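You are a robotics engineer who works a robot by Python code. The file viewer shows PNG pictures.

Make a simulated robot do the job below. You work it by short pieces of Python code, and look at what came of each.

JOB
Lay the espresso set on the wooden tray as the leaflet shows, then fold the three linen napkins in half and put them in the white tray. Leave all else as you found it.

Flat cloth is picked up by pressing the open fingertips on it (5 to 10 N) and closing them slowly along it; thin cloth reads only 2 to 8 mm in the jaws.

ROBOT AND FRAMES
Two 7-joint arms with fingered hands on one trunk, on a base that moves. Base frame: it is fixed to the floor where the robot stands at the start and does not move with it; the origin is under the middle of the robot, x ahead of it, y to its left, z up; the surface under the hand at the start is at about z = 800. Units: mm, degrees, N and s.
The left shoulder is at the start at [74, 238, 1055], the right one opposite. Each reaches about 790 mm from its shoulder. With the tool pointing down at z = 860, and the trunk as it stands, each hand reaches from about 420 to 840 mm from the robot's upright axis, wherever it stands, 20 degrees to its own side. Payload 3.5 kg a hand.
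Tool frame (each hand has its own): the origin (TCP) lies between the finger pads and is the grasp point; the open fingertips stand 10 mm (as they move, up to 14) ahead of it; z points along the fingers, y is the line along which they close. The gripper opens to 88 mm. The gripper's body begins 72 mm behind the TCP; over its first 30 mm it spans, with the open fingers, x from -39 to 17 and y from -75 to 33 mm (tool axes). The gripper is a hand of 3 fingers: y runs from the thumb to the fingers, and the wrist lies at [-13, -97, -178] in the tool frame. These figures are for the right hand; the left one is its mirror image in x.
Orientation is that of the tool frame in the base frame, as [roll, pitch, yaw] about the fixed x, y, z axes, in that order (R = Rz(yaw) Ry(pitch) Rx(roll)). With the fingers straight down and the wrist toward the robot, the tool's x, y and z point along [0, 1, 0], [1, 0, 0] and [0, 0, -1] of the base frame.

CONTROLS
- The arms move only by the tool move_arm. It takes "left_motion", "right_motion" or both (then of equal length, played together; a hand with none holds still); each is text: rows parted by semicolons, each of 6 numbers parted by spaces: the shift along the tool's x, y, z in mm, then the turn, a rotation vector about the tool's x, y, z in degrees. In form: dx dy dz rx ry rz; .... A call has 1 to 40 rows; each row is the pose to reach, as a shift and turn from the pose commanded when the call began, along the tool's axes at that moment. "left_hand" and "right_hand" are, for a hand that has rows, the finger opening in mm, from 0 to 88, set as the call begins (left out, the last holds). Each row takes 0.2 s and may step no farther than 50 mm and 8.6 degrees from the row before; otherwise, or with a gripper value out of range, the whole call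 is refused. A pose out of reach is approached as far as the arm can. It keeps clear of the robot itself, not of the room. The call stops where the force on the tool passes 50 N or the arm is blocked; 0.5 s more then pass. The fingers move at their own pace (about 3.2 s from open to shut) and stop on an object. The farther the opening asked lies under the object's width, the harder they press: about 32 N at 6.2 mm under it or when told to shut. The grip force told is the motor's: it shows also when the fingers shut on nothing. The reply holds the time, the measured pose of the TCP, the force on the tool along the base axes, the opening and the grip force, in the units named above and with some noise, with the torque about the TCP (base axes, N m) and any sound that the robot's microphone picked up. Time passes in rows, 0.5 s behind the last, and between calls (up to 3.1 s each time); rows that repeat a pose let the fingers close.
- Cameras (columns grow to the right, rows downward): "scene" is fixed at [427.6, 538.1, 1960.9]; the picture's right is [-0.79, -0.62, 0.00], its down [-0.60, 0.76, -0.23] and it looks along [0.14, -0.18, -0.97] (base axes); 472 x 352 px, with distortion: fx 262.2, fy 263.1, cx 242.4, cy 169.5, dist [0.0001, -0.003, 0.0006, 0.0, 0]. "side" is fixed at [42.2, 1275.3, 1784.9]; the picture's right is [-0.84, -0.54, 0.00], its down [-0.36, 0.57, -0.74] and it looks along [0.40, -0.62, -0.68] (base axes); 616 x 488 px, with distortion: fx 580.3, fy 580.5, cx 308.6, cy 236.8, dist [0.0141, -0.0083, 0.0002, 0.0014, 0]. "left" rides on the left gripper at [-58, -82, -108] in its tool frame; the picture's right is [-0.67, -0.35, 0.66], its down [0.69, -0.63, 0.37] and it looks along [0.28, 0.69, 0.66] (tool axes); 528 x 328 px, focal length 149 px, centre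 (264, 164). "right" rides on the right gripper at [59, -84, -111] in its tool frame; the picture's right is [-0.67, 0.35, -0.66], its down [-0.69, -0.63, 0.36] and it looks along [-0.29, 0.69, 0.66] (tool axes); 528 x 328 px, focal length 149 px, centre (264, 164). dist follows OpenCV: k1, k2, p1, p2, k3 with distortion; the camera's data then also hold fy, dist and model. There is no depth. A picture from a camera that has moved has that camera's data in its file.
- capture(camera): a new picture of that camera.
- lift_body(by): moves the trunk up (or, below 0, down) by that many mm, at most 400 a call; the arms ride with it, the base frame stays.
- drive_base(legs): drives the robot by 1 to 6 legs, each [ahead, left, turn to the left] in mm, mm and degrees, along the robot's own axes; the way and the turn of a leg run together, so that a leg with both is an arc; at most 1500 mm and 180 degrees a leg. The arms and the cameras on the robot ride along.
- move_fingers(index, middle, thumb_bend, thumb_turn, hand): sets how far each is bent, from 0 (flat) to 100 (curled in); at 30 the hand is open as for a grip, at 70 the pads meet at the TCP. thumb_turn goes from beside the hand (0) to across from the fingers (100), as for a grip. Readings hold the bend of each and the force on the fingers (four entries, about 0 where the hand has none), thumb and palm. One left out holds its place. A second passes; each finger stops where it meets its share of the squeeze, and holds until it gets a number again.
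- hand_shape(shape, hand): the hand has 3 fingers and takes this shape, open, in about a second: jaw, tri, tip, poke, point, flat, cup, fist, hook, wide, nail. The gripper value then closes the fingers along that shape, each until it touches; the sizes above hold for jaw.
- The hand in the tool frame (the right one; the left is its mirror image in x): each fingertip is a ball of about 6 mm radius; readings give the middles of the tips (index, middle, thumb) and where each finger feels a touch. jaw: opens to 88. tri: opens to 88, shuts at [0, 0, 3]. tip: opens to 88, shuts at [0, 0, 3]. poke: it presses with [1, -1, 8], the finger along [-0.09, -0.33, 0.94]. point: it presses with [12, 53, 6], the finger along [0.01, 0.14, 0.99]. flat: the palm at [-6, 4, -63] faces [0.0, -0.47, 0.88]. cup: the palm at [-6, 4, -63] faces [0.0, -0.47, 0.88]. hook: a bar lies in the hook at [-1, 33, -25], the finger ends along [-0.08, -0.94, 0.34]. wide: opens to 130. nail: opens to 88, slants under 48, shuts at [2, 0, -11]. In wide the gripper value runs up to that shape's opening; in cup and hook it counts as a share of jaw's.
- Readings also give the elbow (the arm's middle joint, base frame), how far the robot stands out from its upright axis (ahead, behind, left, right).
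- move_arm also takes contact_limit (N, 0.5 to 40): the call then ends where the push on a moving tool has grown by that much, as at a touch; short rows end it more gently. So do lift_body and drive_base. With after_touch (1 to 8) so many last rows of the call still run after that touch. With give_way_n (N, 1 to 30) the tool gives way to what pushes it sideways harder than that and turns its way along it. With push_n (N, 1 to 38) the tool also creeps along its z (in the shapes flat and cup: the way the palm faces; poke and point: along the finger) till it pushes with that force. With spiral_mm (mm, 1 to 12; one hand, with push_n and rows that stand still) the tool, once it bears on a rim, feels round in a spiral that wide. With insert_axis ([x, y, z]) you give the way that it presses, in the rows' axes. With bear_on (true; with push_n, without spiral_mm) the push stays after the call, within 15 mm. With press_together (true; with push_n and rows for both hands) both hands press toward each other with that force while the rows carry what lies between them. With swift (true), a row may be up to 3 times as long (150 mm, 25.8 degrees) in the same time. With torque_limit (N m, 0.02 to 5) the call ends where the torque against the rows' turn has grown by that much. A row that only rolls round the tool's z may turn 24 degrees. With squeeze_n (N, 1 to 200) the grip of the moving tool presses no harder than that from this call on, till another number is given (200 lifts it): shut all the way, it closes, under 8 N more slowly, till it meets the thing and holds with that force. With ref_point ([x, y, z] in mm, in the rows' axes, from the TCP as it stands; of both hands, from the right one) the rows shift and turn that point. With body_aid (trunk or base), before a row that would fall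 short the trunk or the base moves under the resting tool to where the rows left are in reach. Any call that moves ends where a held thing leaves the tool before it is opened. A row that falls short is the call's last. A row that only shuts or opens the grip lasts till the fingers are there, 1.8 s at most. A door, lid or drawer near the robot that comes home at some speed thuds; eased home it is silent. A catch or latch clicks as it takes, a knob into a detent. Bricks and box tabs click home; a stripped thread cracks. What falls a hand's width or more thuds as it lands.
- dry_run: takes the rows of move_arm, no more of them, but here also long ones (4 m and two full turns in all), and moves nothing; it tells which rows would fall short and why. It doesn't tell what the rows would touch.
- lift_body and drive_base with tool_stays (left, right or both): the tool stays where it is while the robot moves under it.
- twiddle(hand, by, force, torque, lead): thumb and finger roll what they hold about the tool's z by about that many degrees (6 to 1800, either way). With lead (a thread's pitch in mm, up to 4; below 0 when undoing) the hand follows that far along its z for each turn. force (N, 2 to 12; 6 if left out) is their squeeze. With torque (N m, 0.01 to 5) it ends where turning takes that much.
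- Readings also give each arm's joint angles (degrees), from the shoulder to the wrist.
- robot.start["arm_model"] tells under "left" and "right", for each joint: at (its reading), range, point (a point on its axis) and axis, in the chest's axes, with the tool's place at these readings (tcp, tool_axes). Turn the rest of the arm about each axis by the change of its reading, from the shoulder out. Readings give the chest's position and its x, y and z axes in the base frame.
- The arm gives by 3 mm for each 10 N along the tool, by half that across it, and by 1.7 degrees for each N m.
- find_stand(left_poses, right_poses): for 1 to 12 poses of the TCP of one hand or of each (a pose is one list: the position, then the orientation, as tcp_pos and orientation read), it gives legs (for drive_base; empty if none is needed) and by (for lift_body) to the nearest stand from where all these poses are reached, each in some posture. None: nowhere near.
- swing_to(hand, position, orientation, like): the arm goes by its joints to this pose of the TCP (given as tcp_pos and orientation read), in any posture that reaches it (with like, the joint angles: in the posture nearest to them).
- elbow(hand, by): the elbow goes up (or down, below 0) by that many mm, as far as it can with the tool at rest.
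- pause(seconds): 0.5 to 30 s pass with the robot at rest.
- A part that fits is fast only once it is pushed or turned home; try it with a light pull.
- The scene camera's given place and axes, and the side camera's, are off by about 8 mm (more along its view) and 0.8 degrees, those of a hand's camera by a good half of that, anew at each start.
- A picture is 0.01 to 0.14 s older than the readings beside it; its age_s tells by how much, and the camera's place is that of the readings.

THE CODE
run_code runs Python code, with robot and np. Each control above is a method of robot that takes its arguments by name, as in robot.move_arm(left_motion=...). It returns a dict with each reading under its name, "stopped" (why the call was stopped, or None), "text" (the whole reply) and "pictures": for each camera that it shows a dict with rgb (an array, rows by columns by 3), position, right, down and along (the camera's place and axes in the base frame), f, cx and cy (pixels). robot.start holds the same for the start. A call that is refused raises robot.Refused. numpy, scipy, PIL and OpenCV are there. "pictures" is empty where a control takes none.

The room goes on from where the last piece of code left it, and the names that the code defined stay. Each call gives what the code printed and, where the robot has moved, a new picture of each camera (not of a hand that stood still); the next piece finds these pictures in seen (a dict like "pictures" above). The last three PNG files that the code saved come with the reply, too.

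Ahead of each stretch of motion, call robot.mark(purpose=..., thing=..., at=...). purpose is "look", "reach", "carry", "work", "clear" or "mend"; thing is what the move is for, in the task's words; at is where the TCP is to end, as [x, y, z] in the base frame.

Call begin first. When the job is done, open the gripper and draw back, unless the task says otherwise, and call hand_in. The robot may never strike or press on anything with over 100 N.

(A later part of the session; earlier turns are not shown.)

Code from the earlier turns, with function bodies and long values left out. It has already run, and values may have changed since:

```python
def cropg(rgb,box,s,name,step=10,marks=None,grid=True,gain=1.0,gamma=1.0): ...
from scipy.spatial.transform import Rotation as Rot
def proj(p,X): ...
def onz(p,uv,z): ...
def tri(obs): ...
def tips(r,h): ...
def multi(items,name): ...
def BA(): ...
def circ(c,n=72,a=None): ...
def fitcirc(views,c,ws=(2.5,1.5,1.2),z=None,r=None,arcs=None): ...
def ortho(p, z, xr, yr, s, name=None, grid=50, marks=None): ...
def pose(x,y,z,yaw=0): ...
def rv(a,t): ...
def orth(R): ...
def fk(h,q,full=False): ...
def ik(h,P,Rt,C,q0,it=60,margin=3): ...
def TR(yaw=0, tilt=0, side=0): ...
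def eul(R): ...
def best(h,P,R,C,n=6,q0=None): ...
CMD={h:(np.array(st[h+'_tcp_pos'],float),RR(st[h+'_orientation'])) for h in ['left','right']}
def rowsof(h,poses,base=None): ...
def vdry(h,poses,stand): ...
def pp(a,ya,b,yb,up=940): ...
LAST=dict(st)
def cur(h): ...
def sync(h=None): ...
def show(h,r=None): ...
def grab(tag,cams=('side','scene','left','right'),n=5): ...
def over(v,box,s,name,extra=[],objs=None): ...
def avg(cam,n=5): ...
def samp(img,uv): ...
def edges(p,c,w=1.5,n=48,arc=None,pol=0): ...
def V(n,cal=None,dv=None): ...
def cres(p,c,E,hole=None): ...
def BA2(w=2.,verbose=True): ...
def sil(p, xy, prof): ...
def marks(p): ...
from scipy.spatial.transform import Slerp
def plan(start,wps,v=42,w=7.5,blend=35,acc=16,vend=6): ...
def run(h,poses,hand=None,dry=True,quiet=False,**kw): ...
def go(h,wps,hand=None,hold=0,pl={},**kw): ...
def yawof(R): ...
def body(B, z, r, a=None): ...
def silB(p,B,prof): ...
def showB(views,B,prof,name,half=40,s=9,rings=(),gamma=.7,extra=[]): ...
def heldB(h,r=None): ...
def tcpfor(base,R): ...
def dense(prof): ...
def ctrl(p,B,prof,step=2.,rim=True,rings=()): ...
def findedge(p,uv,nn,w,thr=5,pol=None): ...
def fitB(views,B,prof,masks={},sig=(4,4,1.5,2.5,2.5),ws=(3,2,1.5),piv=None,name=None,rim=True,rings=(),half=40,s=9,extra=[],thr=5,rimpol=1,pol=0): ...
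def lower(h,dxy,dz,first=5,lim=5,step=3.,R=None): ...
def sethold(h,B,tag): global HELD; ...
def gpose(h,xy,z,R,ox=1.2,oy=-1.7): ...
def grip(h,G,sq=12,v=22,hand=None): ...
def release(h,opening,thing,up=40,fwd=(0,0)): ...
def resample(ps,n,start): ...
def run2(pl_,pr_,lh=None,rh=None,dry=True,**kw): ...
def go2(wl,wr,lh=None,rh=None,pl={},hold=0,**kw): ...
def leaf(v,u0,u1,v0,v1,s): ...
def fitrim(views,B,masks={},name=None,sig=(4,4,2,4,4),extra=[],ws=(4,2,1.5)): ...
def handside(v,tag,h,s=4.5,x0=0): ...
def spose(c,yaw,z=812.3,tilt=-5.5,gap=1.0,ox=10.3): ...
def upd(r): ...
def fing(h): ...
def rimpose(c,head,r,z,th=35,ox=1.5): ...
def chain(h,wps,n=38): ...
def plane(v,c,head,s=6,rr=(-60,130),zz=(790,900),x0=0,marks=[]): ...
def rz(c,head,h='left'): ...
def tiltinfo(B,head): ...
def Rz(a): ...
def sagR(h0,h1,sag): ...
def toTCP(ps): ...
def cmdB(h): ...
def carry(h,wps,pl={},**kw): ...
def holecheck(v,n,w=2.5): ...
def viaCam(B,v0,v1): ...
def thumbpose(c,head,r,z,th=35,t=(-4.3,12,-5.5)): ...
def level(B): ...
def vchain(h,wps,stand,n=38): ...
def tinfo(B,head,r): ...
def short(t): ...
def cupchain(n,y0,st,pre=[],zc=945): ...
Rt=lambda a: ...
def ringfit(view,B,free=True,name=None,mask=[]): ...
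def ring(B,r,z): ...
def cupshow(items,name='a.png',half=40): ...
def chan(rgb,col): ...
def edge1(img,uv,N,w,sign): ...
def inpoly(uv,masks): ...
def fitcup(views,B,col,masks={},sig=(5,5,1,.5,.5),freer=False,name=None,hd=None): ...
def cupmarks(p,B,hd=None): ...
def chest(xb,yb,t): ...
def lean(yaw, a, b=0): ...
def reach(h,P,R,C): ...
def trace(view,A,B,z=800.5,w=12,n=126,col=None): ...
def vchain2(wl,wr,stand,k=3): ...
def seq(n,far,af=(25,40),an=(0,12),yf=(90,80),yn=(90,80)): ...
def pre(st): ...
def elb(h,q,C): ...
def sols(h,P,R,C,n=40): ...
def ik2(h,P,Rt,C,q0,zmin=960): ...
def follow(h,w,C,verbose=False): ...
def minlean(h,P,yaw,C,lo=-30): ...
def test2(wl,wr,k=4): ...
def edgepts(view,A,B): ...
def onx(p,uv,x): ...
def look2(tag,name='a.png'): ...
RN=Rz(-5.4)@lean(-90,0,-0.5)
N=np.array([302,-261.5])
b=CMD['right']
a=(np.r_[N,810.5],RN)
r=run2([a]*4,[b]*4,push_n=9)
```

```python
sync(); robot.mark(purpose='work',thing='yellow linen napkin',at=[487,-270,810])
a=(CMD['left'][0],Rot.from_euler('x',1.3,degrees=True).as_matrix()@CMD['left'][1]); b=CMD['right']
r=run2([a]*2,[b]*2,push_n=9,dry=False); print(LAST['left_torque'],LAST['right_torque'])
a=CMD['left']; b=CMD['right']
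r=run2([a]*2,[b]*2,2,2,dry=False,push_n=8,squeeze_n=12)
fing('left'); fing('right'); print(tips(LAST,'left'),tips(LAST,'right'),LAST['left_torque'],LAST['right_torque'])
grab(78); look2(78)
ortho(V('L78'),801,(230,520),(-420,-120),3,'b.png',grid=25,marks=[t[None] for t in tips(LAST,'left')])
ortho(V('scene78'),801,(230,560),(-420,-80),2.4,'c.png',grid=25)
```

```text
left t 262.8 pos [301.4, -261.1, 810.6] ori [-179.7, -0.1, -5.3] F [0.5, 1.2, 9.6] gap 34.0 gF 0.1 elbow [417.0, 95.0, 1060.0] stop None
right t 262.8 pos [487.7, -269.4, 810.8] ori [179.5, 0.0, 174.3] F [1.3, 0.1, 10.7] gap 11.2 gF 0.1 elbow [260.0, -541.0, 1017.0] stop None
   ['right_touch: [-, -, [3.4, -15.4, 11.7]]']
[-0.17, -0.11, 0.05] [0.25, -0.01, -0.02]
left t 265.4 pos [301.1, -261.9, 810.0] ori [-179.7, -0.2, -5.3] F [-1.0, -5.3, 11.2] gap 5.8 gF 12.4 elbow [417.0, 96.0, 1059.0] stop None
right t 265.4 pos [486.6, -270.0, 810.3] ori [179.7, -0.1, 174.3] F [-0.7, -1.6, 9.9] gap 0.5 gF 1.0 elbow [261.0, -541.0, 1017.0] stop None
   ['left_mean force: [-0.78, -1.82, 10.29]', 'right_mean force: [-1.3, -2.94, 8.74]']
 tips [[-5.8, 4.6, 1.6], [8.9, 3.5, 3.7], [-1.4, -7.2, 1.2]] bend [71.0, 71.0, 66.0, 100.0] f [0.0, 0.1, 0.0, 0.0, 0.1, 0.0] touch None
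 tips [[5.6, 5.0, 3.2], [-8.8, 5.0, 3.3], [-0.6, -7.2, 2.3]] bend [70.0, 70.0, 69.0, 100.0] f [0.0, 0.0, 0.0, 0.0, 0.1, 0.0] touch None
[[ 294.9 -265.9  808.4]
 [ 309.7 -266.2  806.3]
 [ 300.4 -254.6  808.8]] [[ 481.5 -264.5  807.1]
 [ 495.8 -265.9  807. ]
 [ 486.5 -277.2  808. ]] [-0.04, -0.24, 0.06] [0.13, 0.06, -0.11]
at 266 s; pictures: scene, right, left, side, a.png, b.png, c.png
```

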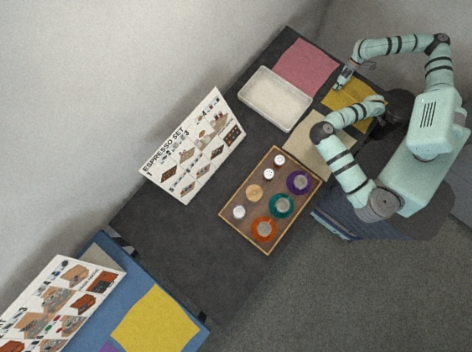

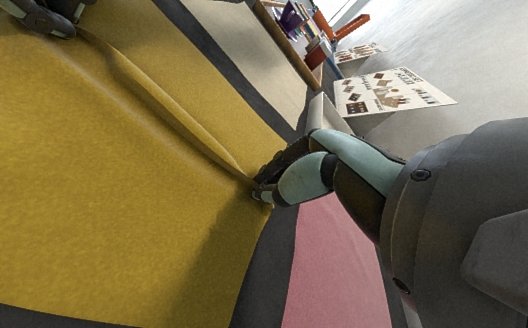

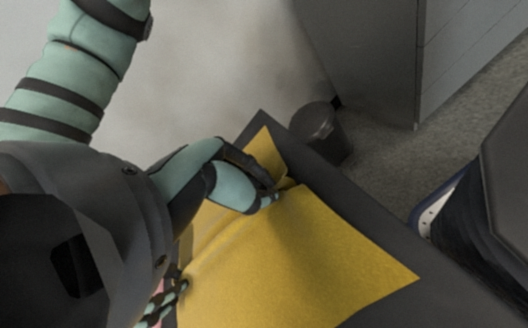

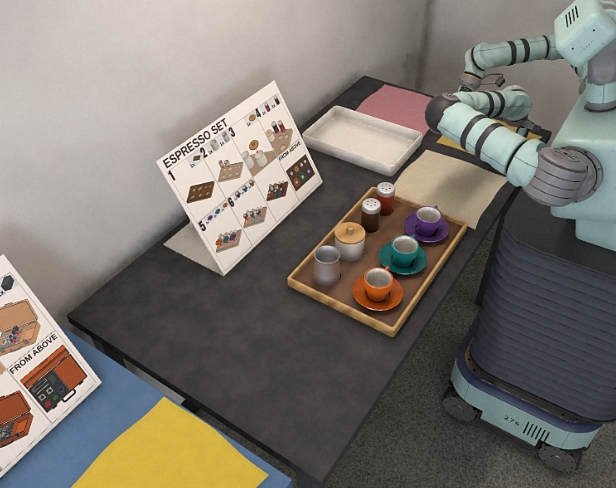

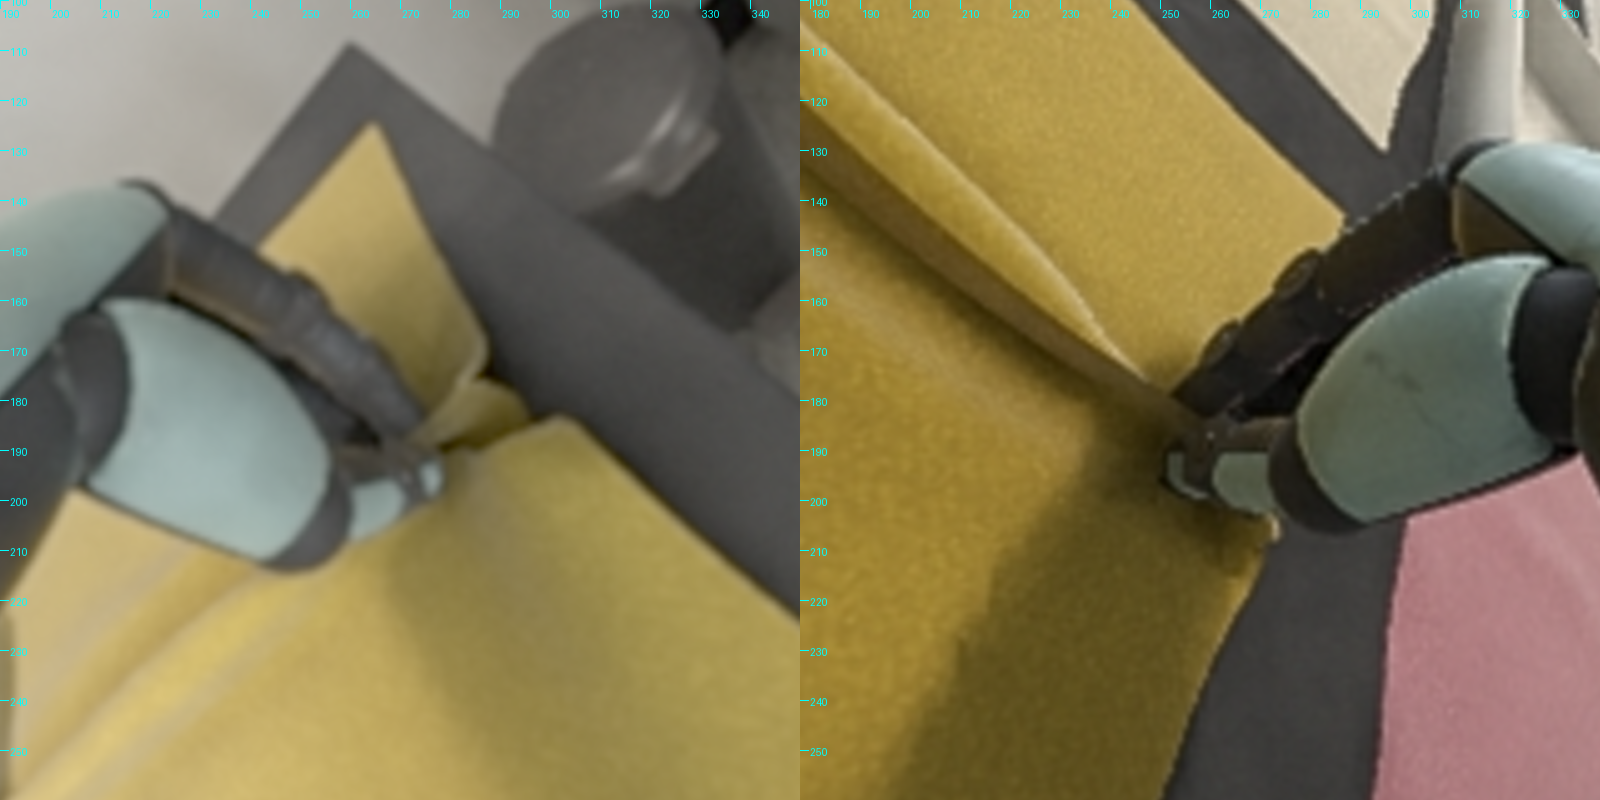

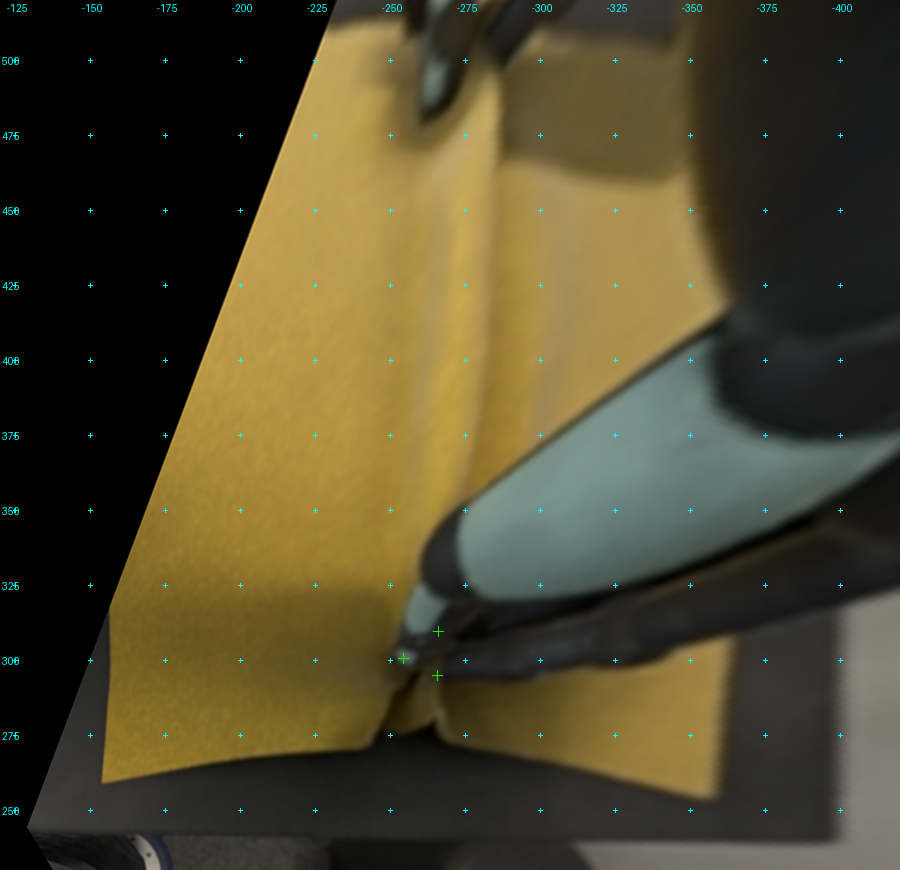

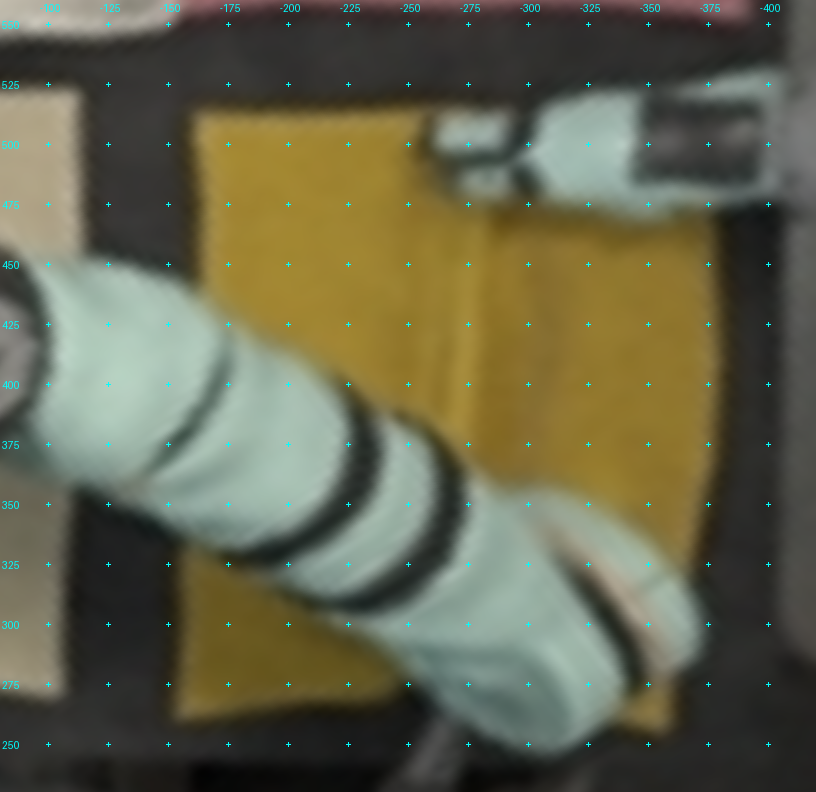

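```python
sync(); b=CMD['right']
r=run('right',[b]*2,hand=0,dry=False,push_n=5,squeeze_n=6)
fing('left'); fing('right'); show('left')
grab(79); look2(79)
```

```text
right t 266.5 pos [486.8, -270.2, 810.5] ori [179.7, -0.2, 174.3] F [-2.2, -0.9, 4.7] gap 0.0 gF 6.1 elbow [261.0, -541.0, 1017.0] stop None
   ['left_mean force: [-0.53, -3.73, 11.47]', 'right_mean force: [-1.71, -1.43, 6.89]', "right joints allow a turn about the tool's z of: [120.0, -80.0]"]
 tips [[-5.8, 4.6, 1.6], [8.9, 3.5, 3.7], [-1.4, -7.2, 1.2]] bend [71.0, 71.0, 66.0, 100.0] f [0.1, 0.0, 0.0, 0.0, 0.1, 0.1] touch None
 tips [[5.1, 4.1, 3.9], [-10.1, 3.9, 1.7], [0.6, -7.0, 2.4]] bend [70.0, 71.0, 70.0, 100.0] f [0.1, 0.0, 0.0, 0.1, 0.1, 0.0] touch None
left t 266.5 pos [301.8, -262.0, 810.0] ori [-179.7, -0.1, -5.3] F [-1.0, -3.8, 11.1] gap 5.6 gF 12.0 elbow [417.0, 95.0, 1060.0] stop None
at 266 s; pictures: scene, side, a.png
```

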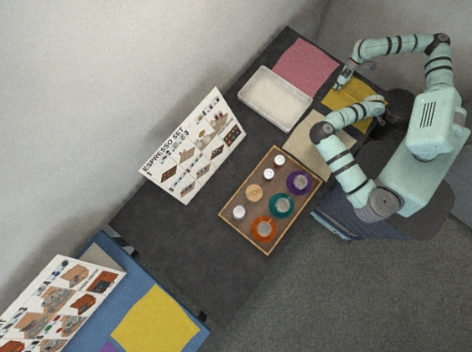

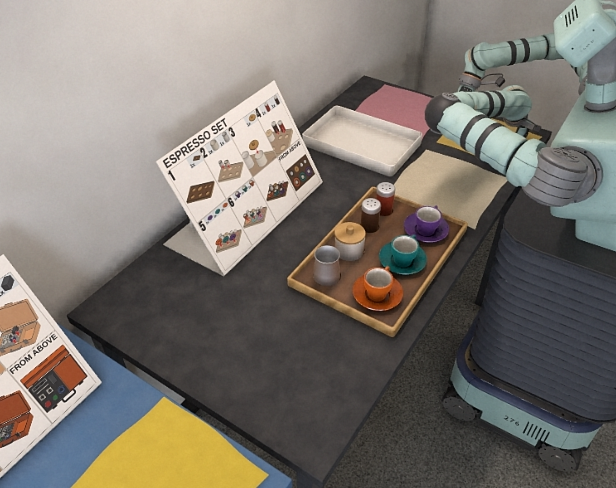

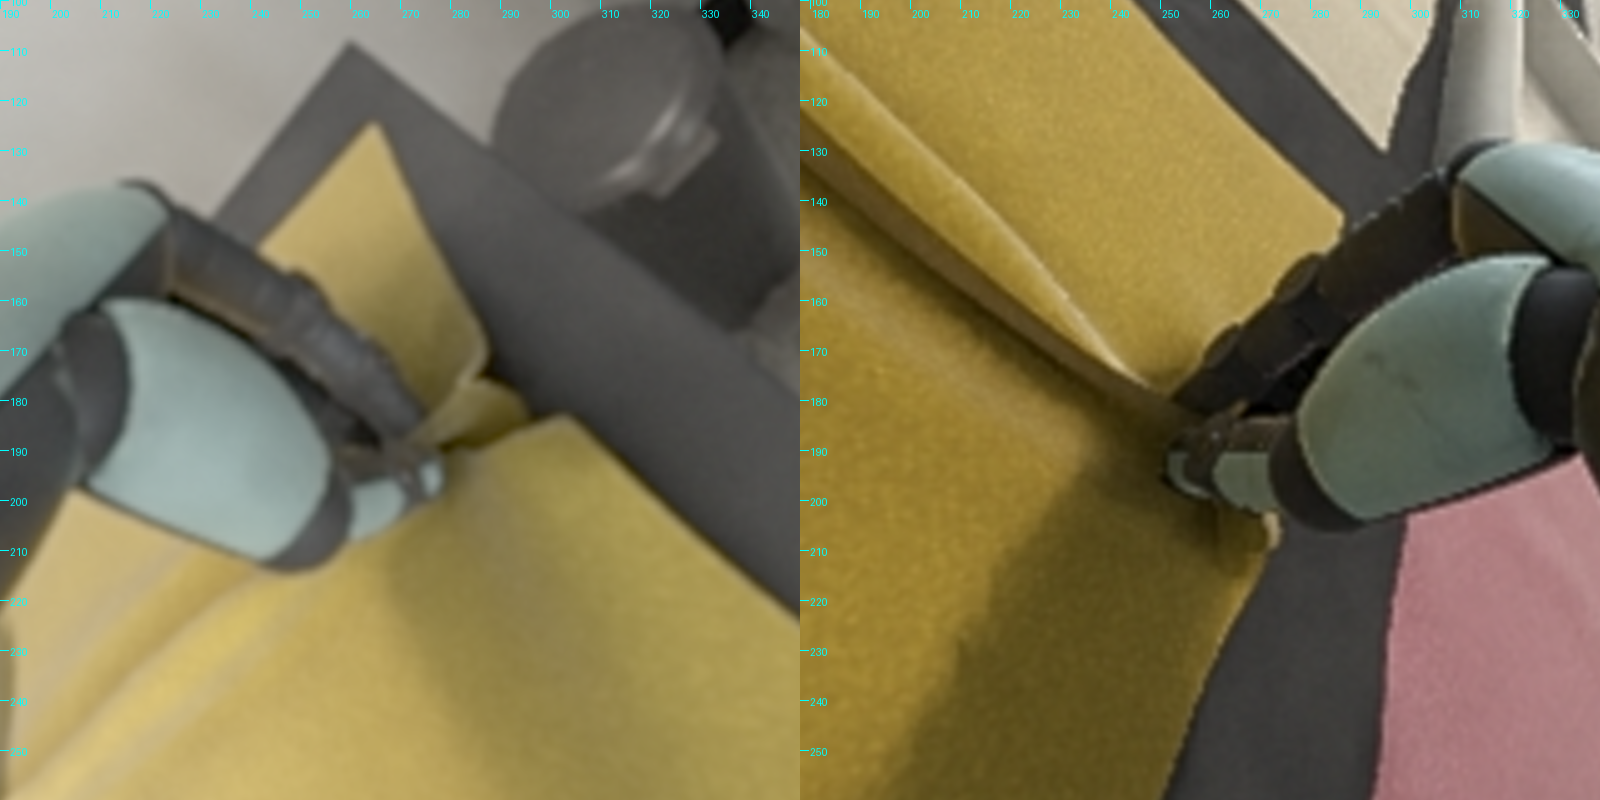

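```python
sync(); Pl,Rl=CMD['left']; Pr,Rr=CMD['right']
robot.mark(purpose='work',thing='yellow linen napkin',at=[487,-270,950])
zs=[2,6,13,23,35,47]
r=run2([(Pl+[z*0.01,0,z],Rl) for z in zs],[(Pr+[-z*0.01,0,z],Rr) for z in zs])
fing('left'); fing('right')
grab(80); look2(80)
```

```text
left t 268.9 pos [302.6, -260.7, 852.3] ori [-179.5, 0.0, -5.3] F [0.6, 0.2, -2.1] gap 3.2 gF 11.3 elbow [417.0, 99.0, 1090.0] stop None
right t 268.9 pos [486.7, -269.4, 855.3] ori [179.6, -0.2, 174.4] F [0.1, -0.5, -1.5] gap 0.0 gF 5.6 elbow [259.0, -543.0, 1039.0] stop None
 tips [[-5.6, 6.2, 1.1], [9.2, -2.6, 1.8], [-0.9, -5.0, -0.1]] bend [71.0, 73.0, 67.0, 100.0] f [0.0, 0.0, 0.0, 0.0, 0.0, 0.0] touch None
 tips [[5.1, 4.1, 3.9], [-8.7, 3.3, 2.2], [0.2, -6.2, 2.1]] bend [70.0, 71.0, 70.0, 100.0] f [0.0, 0.0, 0.0, 0.0, 0.0, 0.0] touch None
at 270 s; pictures: scene, right, left, side, a.png
```

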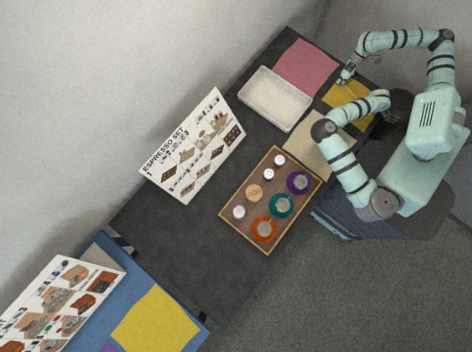

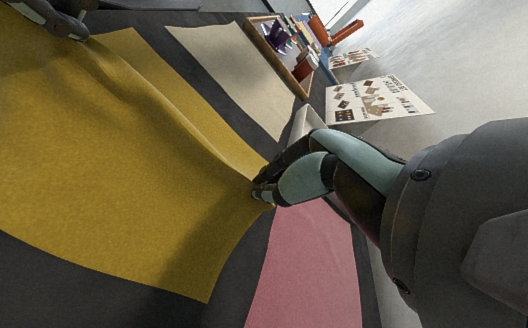

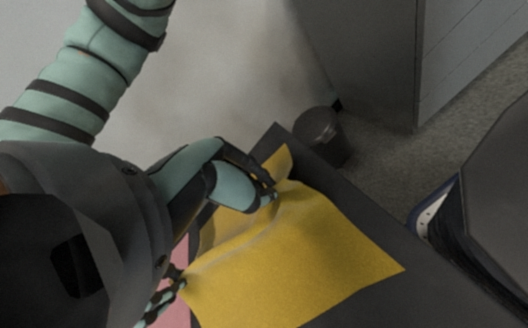

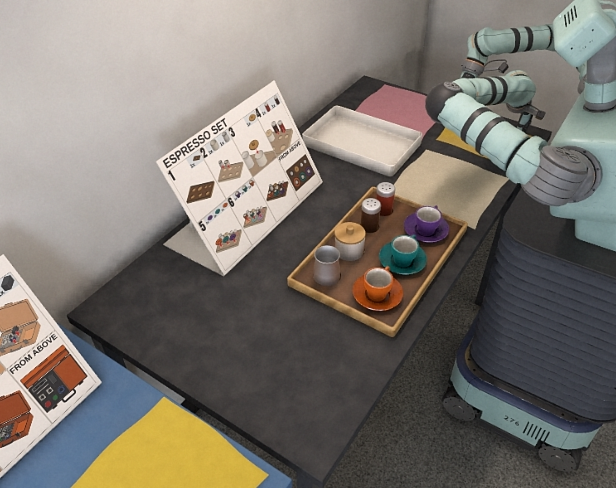

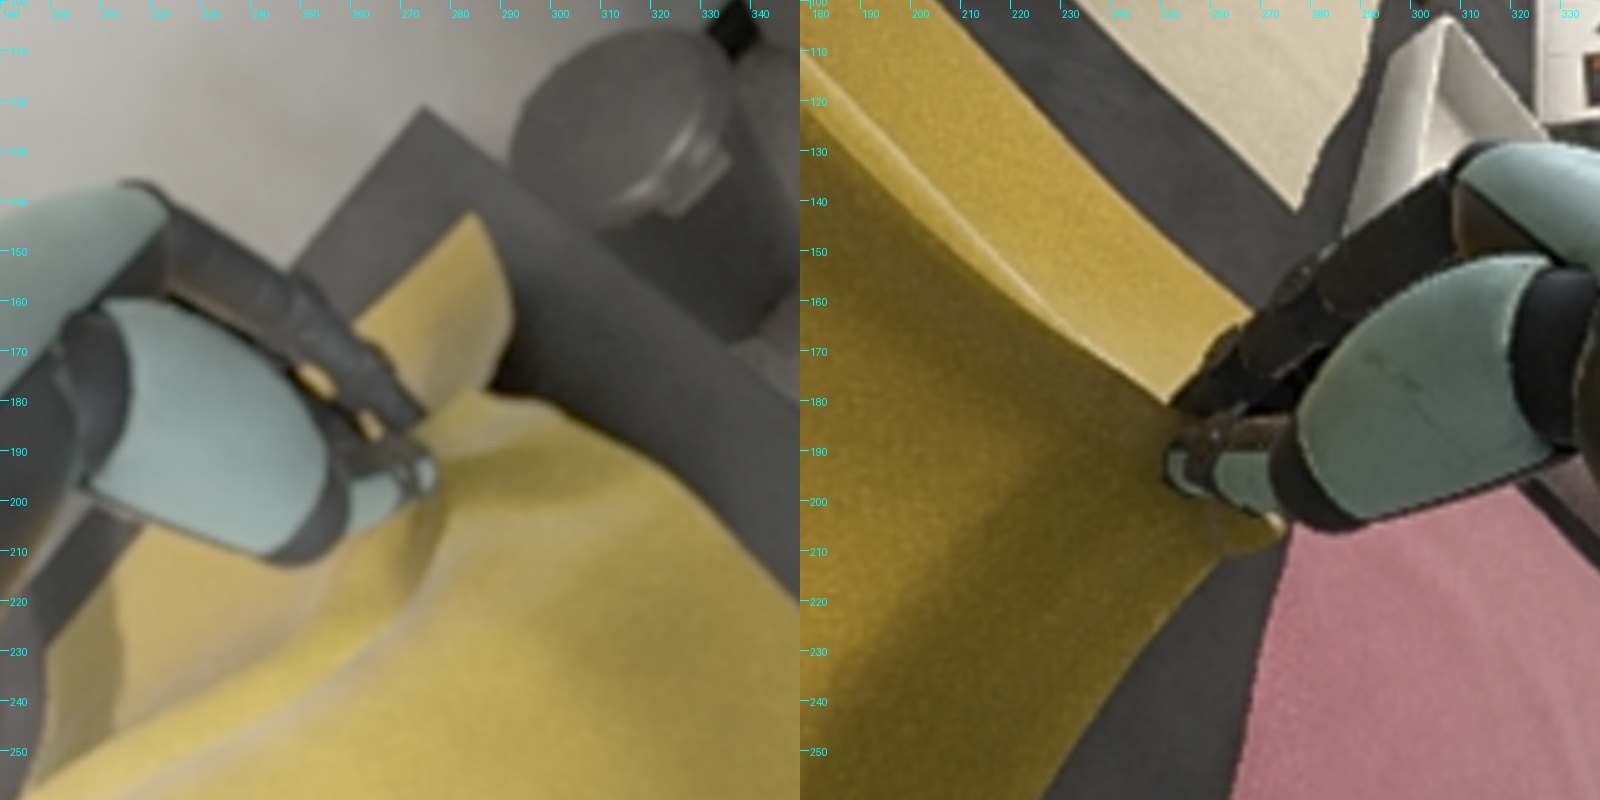

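```python
sync(); Pl,Rl=CMD['left']; Pr,Rr=CMD['right']
robot.mark(purpose='carry',thing='yellow linen napkin',at=[788,5,832])
def pair(c,hd,sep,z):
    u=np.array([np.cos(np.radians(hd)),np.sin(np.radians(hd))]); c=np.array(c,float); return np.r_[c-u*sep/2,z],np.r_[c+u*sep/2,z]
def go2c(wc,sep,v=30,acc=9,blend=40,vend=5,**kw):
    # wc: list of (centre xy, heading, z, R_near, R_far); one shared timing keeps the two hands' distance
    P0=(CMD['left'][0]+CMD['right'][0])/2; d0=CMD['right'][0]-CMD['left'][0]
    W=[P0]+[np.r_[w[0],w[2]] for w in wc]; Sx=np.r_[0,np.cumsum([np.linalg.norm(W[i+1]-W[i]) for i in range(len(wc))])]
    ps=plan((P0,np.eye(3)),[(w,np.eye(3)) for w in W[1:]],v=v,acc=acc,blend=blend,vend=vend)
    pts=np.array([P0]+[p for p,_ in ps]); s=np.cumsum(np.linalg.norm(np.diff(pts,axis=0),axis=1)); s*=Sx[-1]/s[-1]; s=np.minimum(s,Sx[-1])
    D=np.array([d0]+[sep*np.array([np.cos(np.radians(w[1])),np.sin(np.radians(w[1])),0]) for w in wc])
    sl=Slerp(Sx,Rot.from_matrix(np.array([CMD['left'][1]]+[w[3] for w in wc]))); sr=Slerp(Sx,Rot.from_matrix(np.array([CMD['right'][1]]+[w[4] for w in wc])))
    A,B_=[],[]
    for (p,_),t in zip(ps,s):
        d=np.array([np.interp(t,Sx,D[:,k]) for k in range(3)]); d*=np.interp(t,Sx,np.linalg.norm(D,axis=1))/np.linalg.norm(d)
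        A.append((p-d/2,sl(t).as_matrix())); B_.append((p+d/2,sr(t).as_matrix()))
    print('rows',len(A)); return run2(A,B_,**kw)
c0=((Pl+Pr)/2)[:2]; print(c0,np.linalg.norm(Pr-Pl))
go2c([(c0+[5,2],-2.7,948,Rl,Rr),((696,-190),0,948,lean(-88,0),lean(80,22))],183.5,squeeze_n=6)
fing('left'); fing('right')
grab(81); look2(81)
cropg(V('side81')['rgb'],(290,20,470,200),5,'b.png')
```

```text
[ 394.6 -265. ] 184.329867357409
rows 17
left t 274.4 pos [604.9, -190.6, 947.7] ori [-180.0, 0.1, 1.7] F [-0.1, -0.6, -0.1] gap 0.0 gF 6.3 elbow [425.0, 123.0, 1083.0] stop None
right t 274.4 pos [790.6, -190.2, 948.4] ori [176.1, 21.7, 169.3] F [-1.8, -0.1, -0.7] gap 0.0 gF 5.9 elbow [433.0, -315.0, 1063.0] stop None
 tips [[-5.2, 6.6, 3.0], [8.5, -3.6, 2.1], [-0.8, -4.7, 0.5]] bend [70.0, 73.0, 69.0, 100.0] f [0.1, 0.0, 0.0, 0.1, 0.1, 0.0] touch None
 tips [[5.1, 4.1, 3.9], [-8.7, 3.3, 2.2], [0.2, -6.2, 2.1]] bend [70.0, 71.0, 70.0, 100.0] f [0.0, 0.0, 0.1, 0.1, 0.0, 0.0] touch None
at 281 s; pictures: scene, right, left, side, a.png, b.png
```

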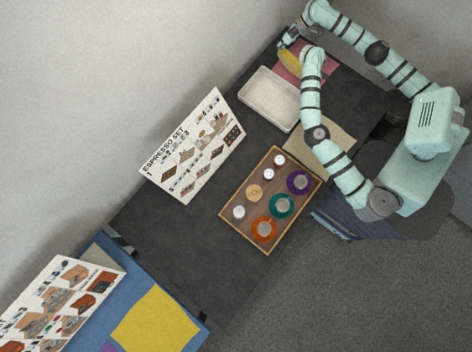

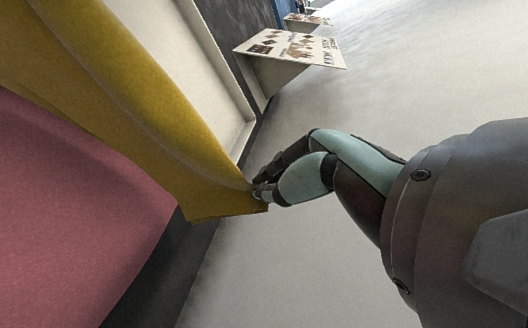

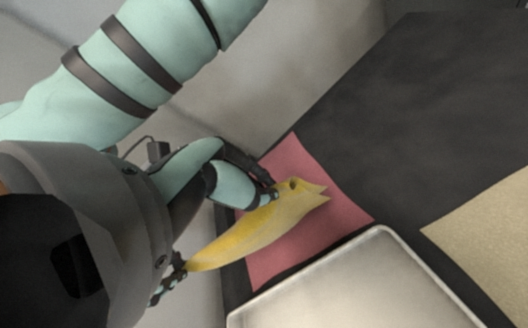

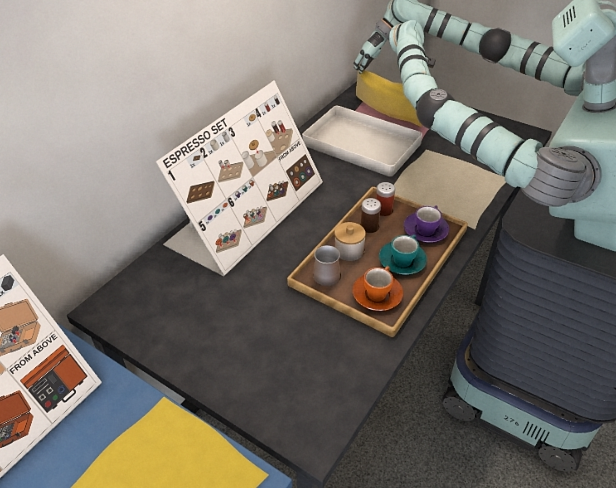

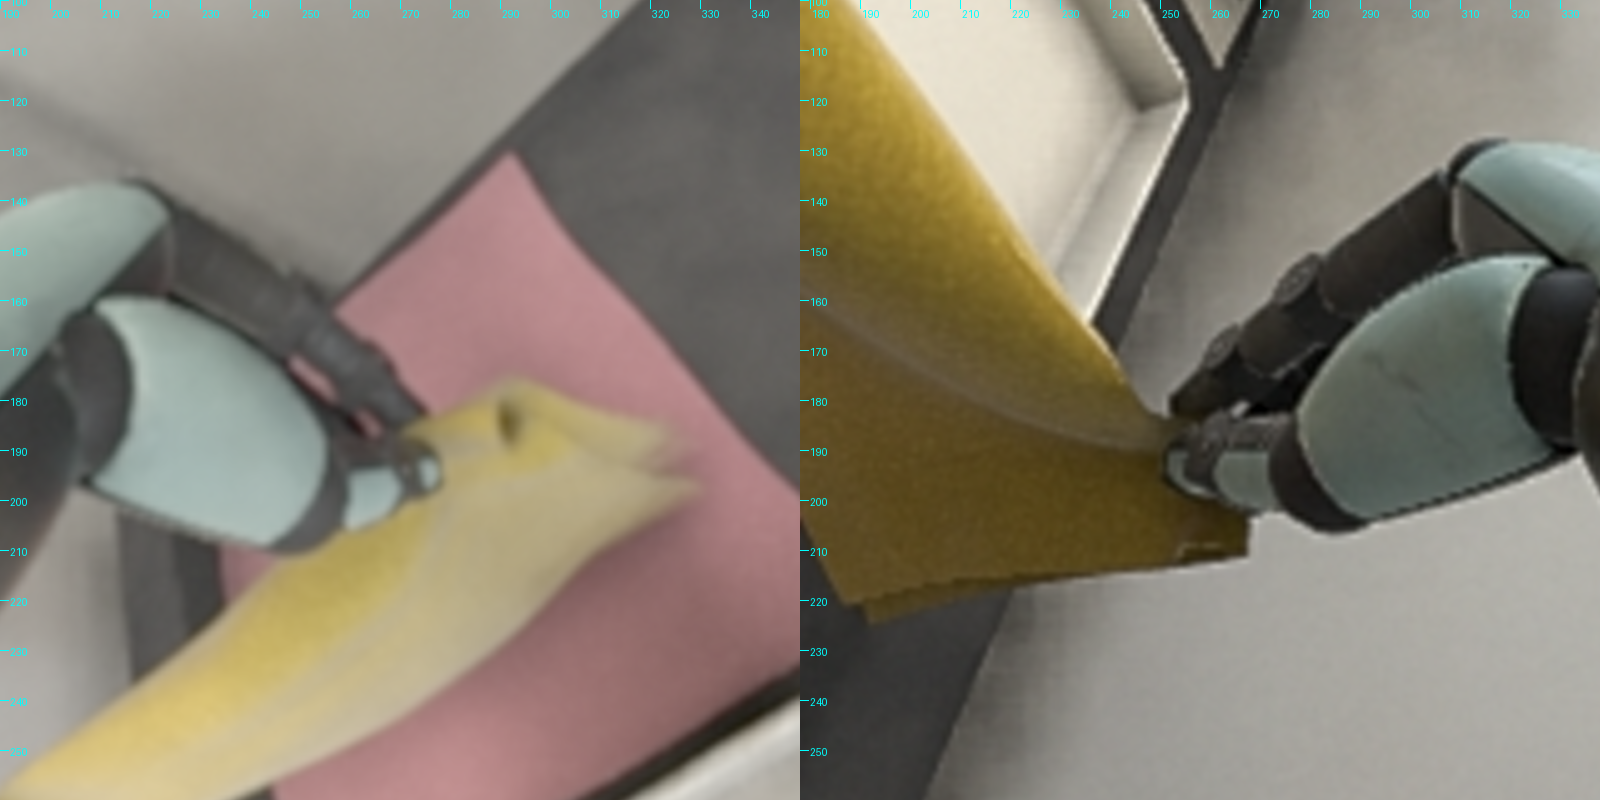

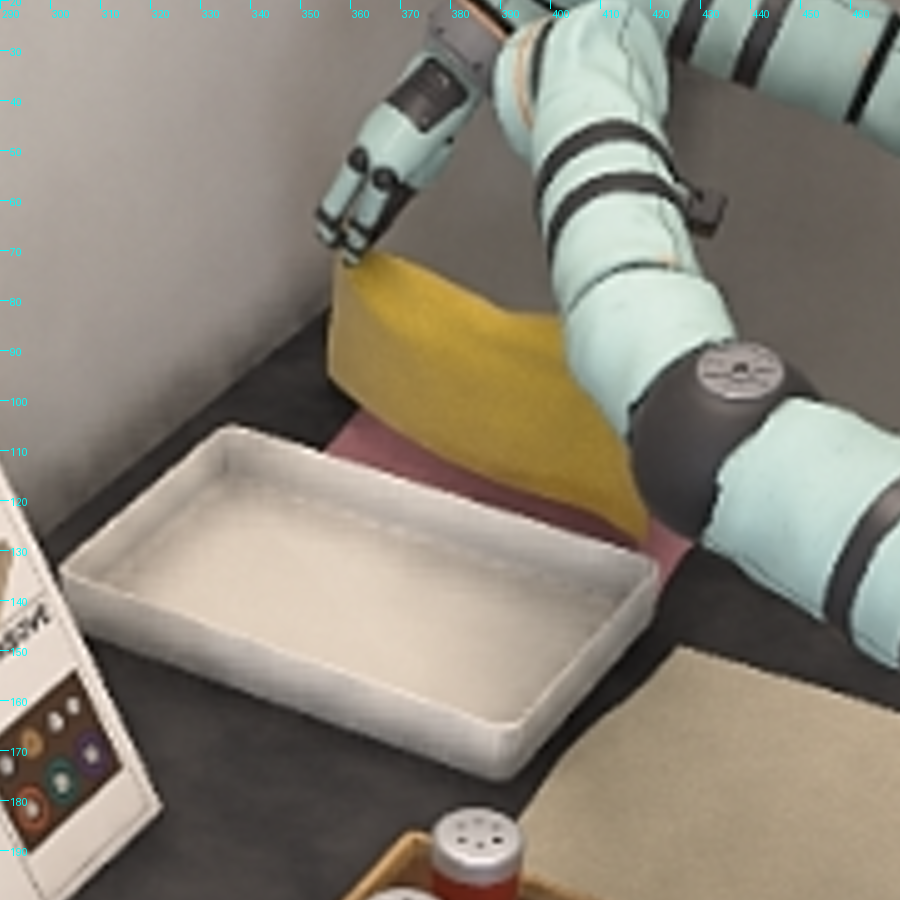

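```python
def ony(p,uv,y):
    o=onz(p,uv,800)[0]; c0=p['position']; return c0+(o-c0)*(y-c0[1])/(o[1]-c0[1])
p=V('side81')
for uv in ((355.5,94.5),(357,71),(380,109),(405,118),(419,128),(390,81.5)): print(uv,ony(p,uv,-185))
p=V('R81')
for uv in ((186,221),(191,224),(267,211)): print('R',uv,ony(p,uv,-190))
```

```text
(355.5, 94.5) [ 802.9 -185.   859.9]
(357, 71) [ 802.5 -185.   939.6]
(380, 109) [ 714.4 -185.   836.2]
(405, 118) [ 628.3 -185.   832.2]
(419, 128) [ 579.2 -185.   813.4]
(390, 81.5) [ 690.2 -185.   936.5]
R (186, 221) [ 898.5 -190.   702.2]
R (191, 224) [ 914.9 -190.   701. ]
R (267, 211) [ 844.7 -190.   930.2]
at 281 s; pictures: none, as the robot has not moved
```

```python
grab(82,n=1)
multi([(V('side82')['rgb'],(335,50,435,150),8,{}),(V('scene82')['rgb'],(265,25,325,85),800/60,{})],'a.png')
multi([(V('L82')['rgb'],(170,130,350,310),4.4,dict(gamma=.7)),(V('R82')['rgb'],(110,100,290,280),4.4,dict(gamma=.7))],'b.png')
```

```text
at 281 s; pictures: a.png, b.png
```

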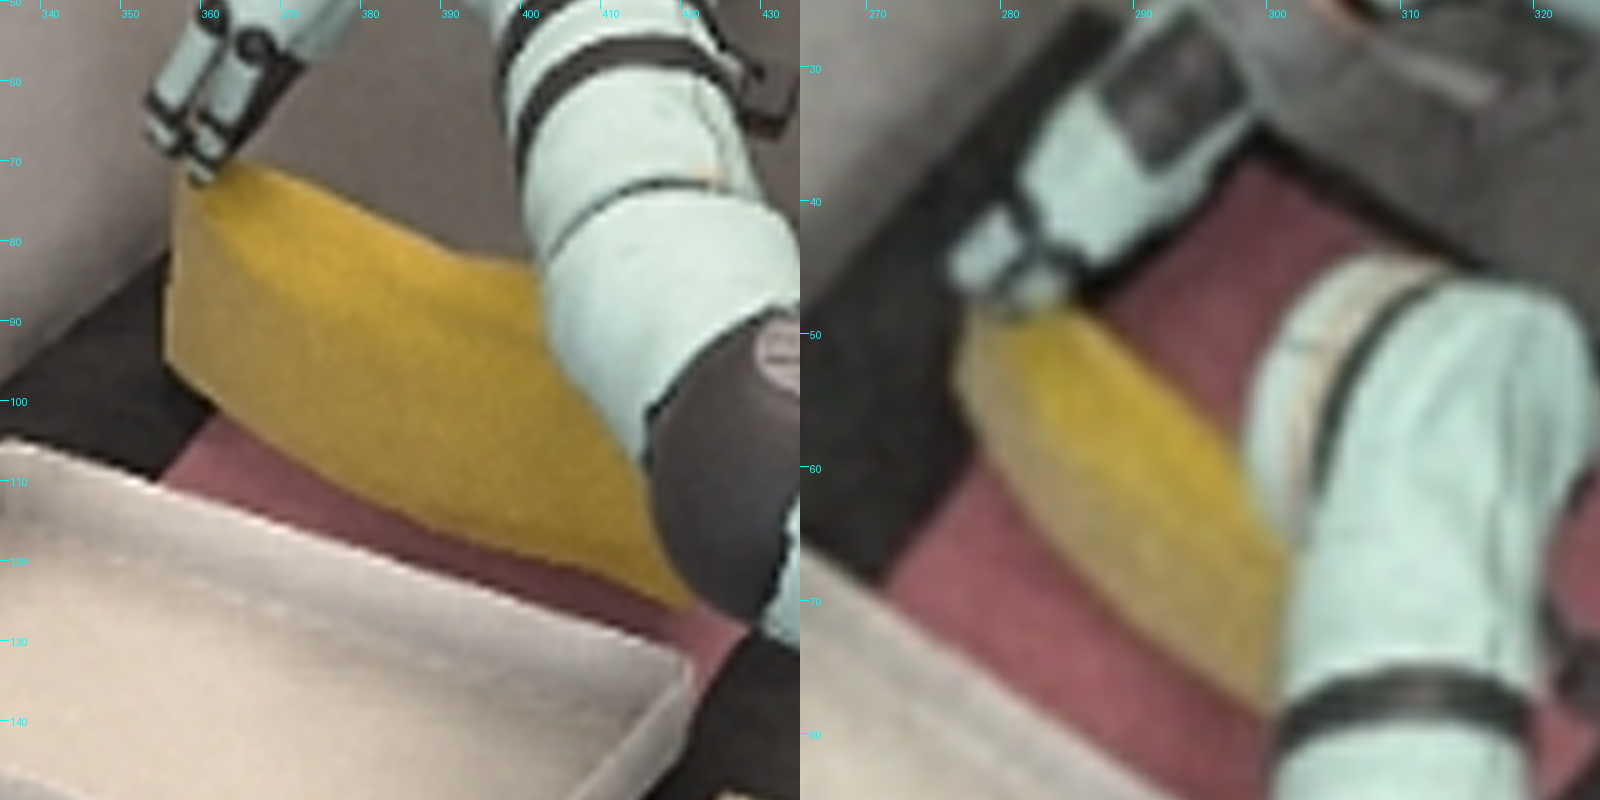

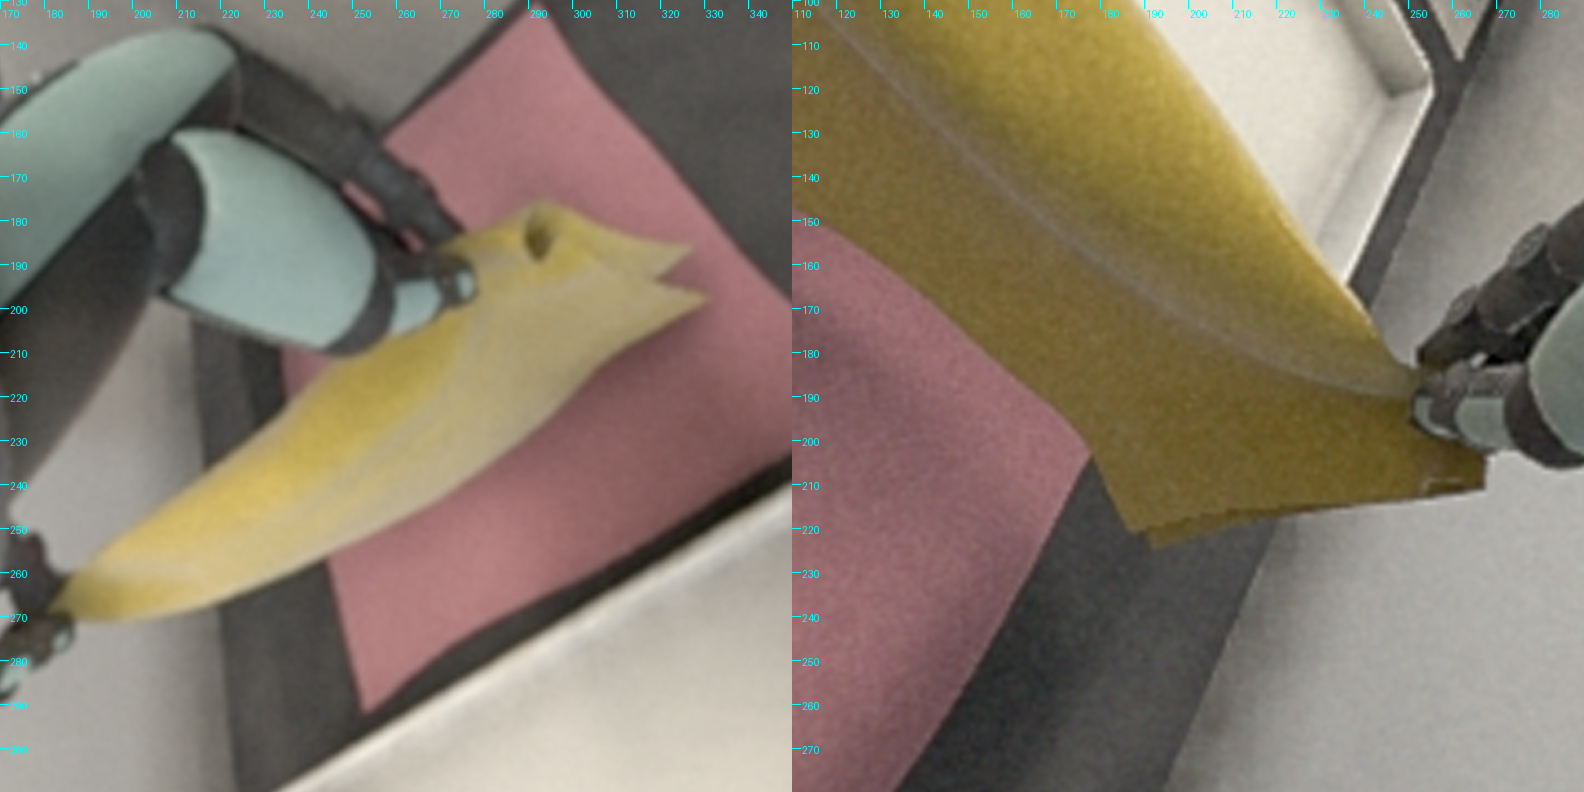

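```python
print(tri([(V('side82'),(355.5,94.5)),(V('R82'),(191,224))]))
print(tri([(V('side82'),(355.5,94.5)),(V('R82'),(186,221))]))
print(tri([(V('side82'),(421,127)),(V('L82'),(330,198))]))
print(tri([(V('side82'),(357,70)),(V('R82'),(267,211))]))
wl=[(np.array([603,-120,938]),lean(-88,0)),(np.array([603,-55,895]),lean(-86,0)),(np.array([603,12,828]),lean(-85,0)),(np.array([603,12,900]),lean(-85,0))]
for a,yw in ((24,78),(28,72),(32,70)):
    wr=[(np.array([788,-120,938]),lean(80,23)),(np.array([788,-55,895]),lean((80+yw)/2,(23+a)/2+1)),(np.array([788,12,828]),lean(yw,a)),(np.array([788,12,900]),lean(yw,a))]
    print(a,yw,test2(wl,wr,4))
```

```text
(array([ 820.9, -222.3,  835.2]), [array([0.4, 0.4]), array([1.4, 0.4])])
(array([ 817. , -221.1,  834.1]), [array([1.3, 1.2]), array([4.2, 1.3])])
(array([ 578.6, -197.8,  810.3]), [array([-0.2, -0. ]), array([ 0.2, -0.3])])
(array([ 814.6, -201.5,  939.7]), [array([-0.8, -2.2]), array([-5.9, -2.8])])
24 78 ['right r10 the arm is stretched 6.0/0.0']
28 72 ok
32 70 ok
at 281 s; pictures: scene, side
```

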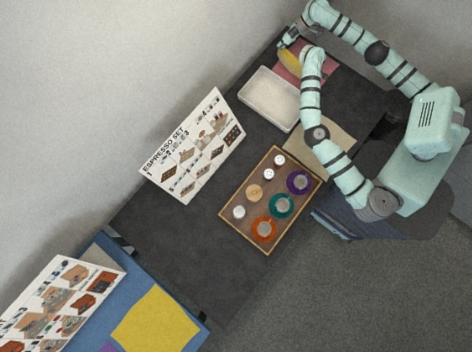

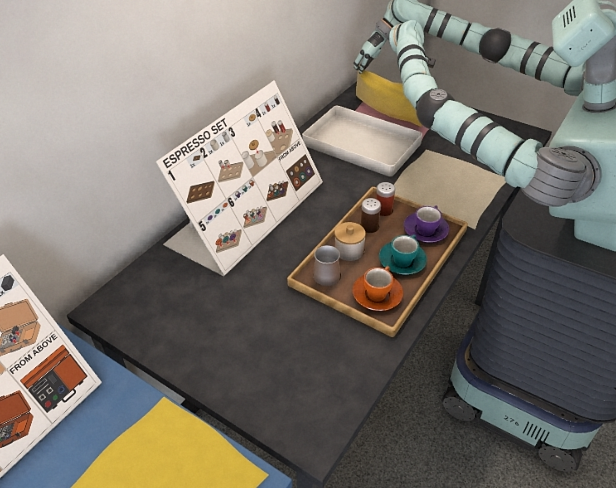

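```python
cropg(V('R82')['rgb'],(0,0,280,240),4.5,'a.png',gamma=.55)
p=V('L82'); print(p['position'],V('R82')['position'])
for x in (574,577,580): print(onx(p,(326,186),x))
cropg(V('L82')['rgb'],(255,160,345,230),12,'b.png',gamma=1.0)
```

```text
[ 542.4 -100.4 1066. ] [ 683.  -268.7 1024. ]
[ 574.  -227.1  790.6]
[ 577.  -239.1  764.5]
[ 580.  -251.1  738.4]
at 281 s; pictures: a.png, b.png
```

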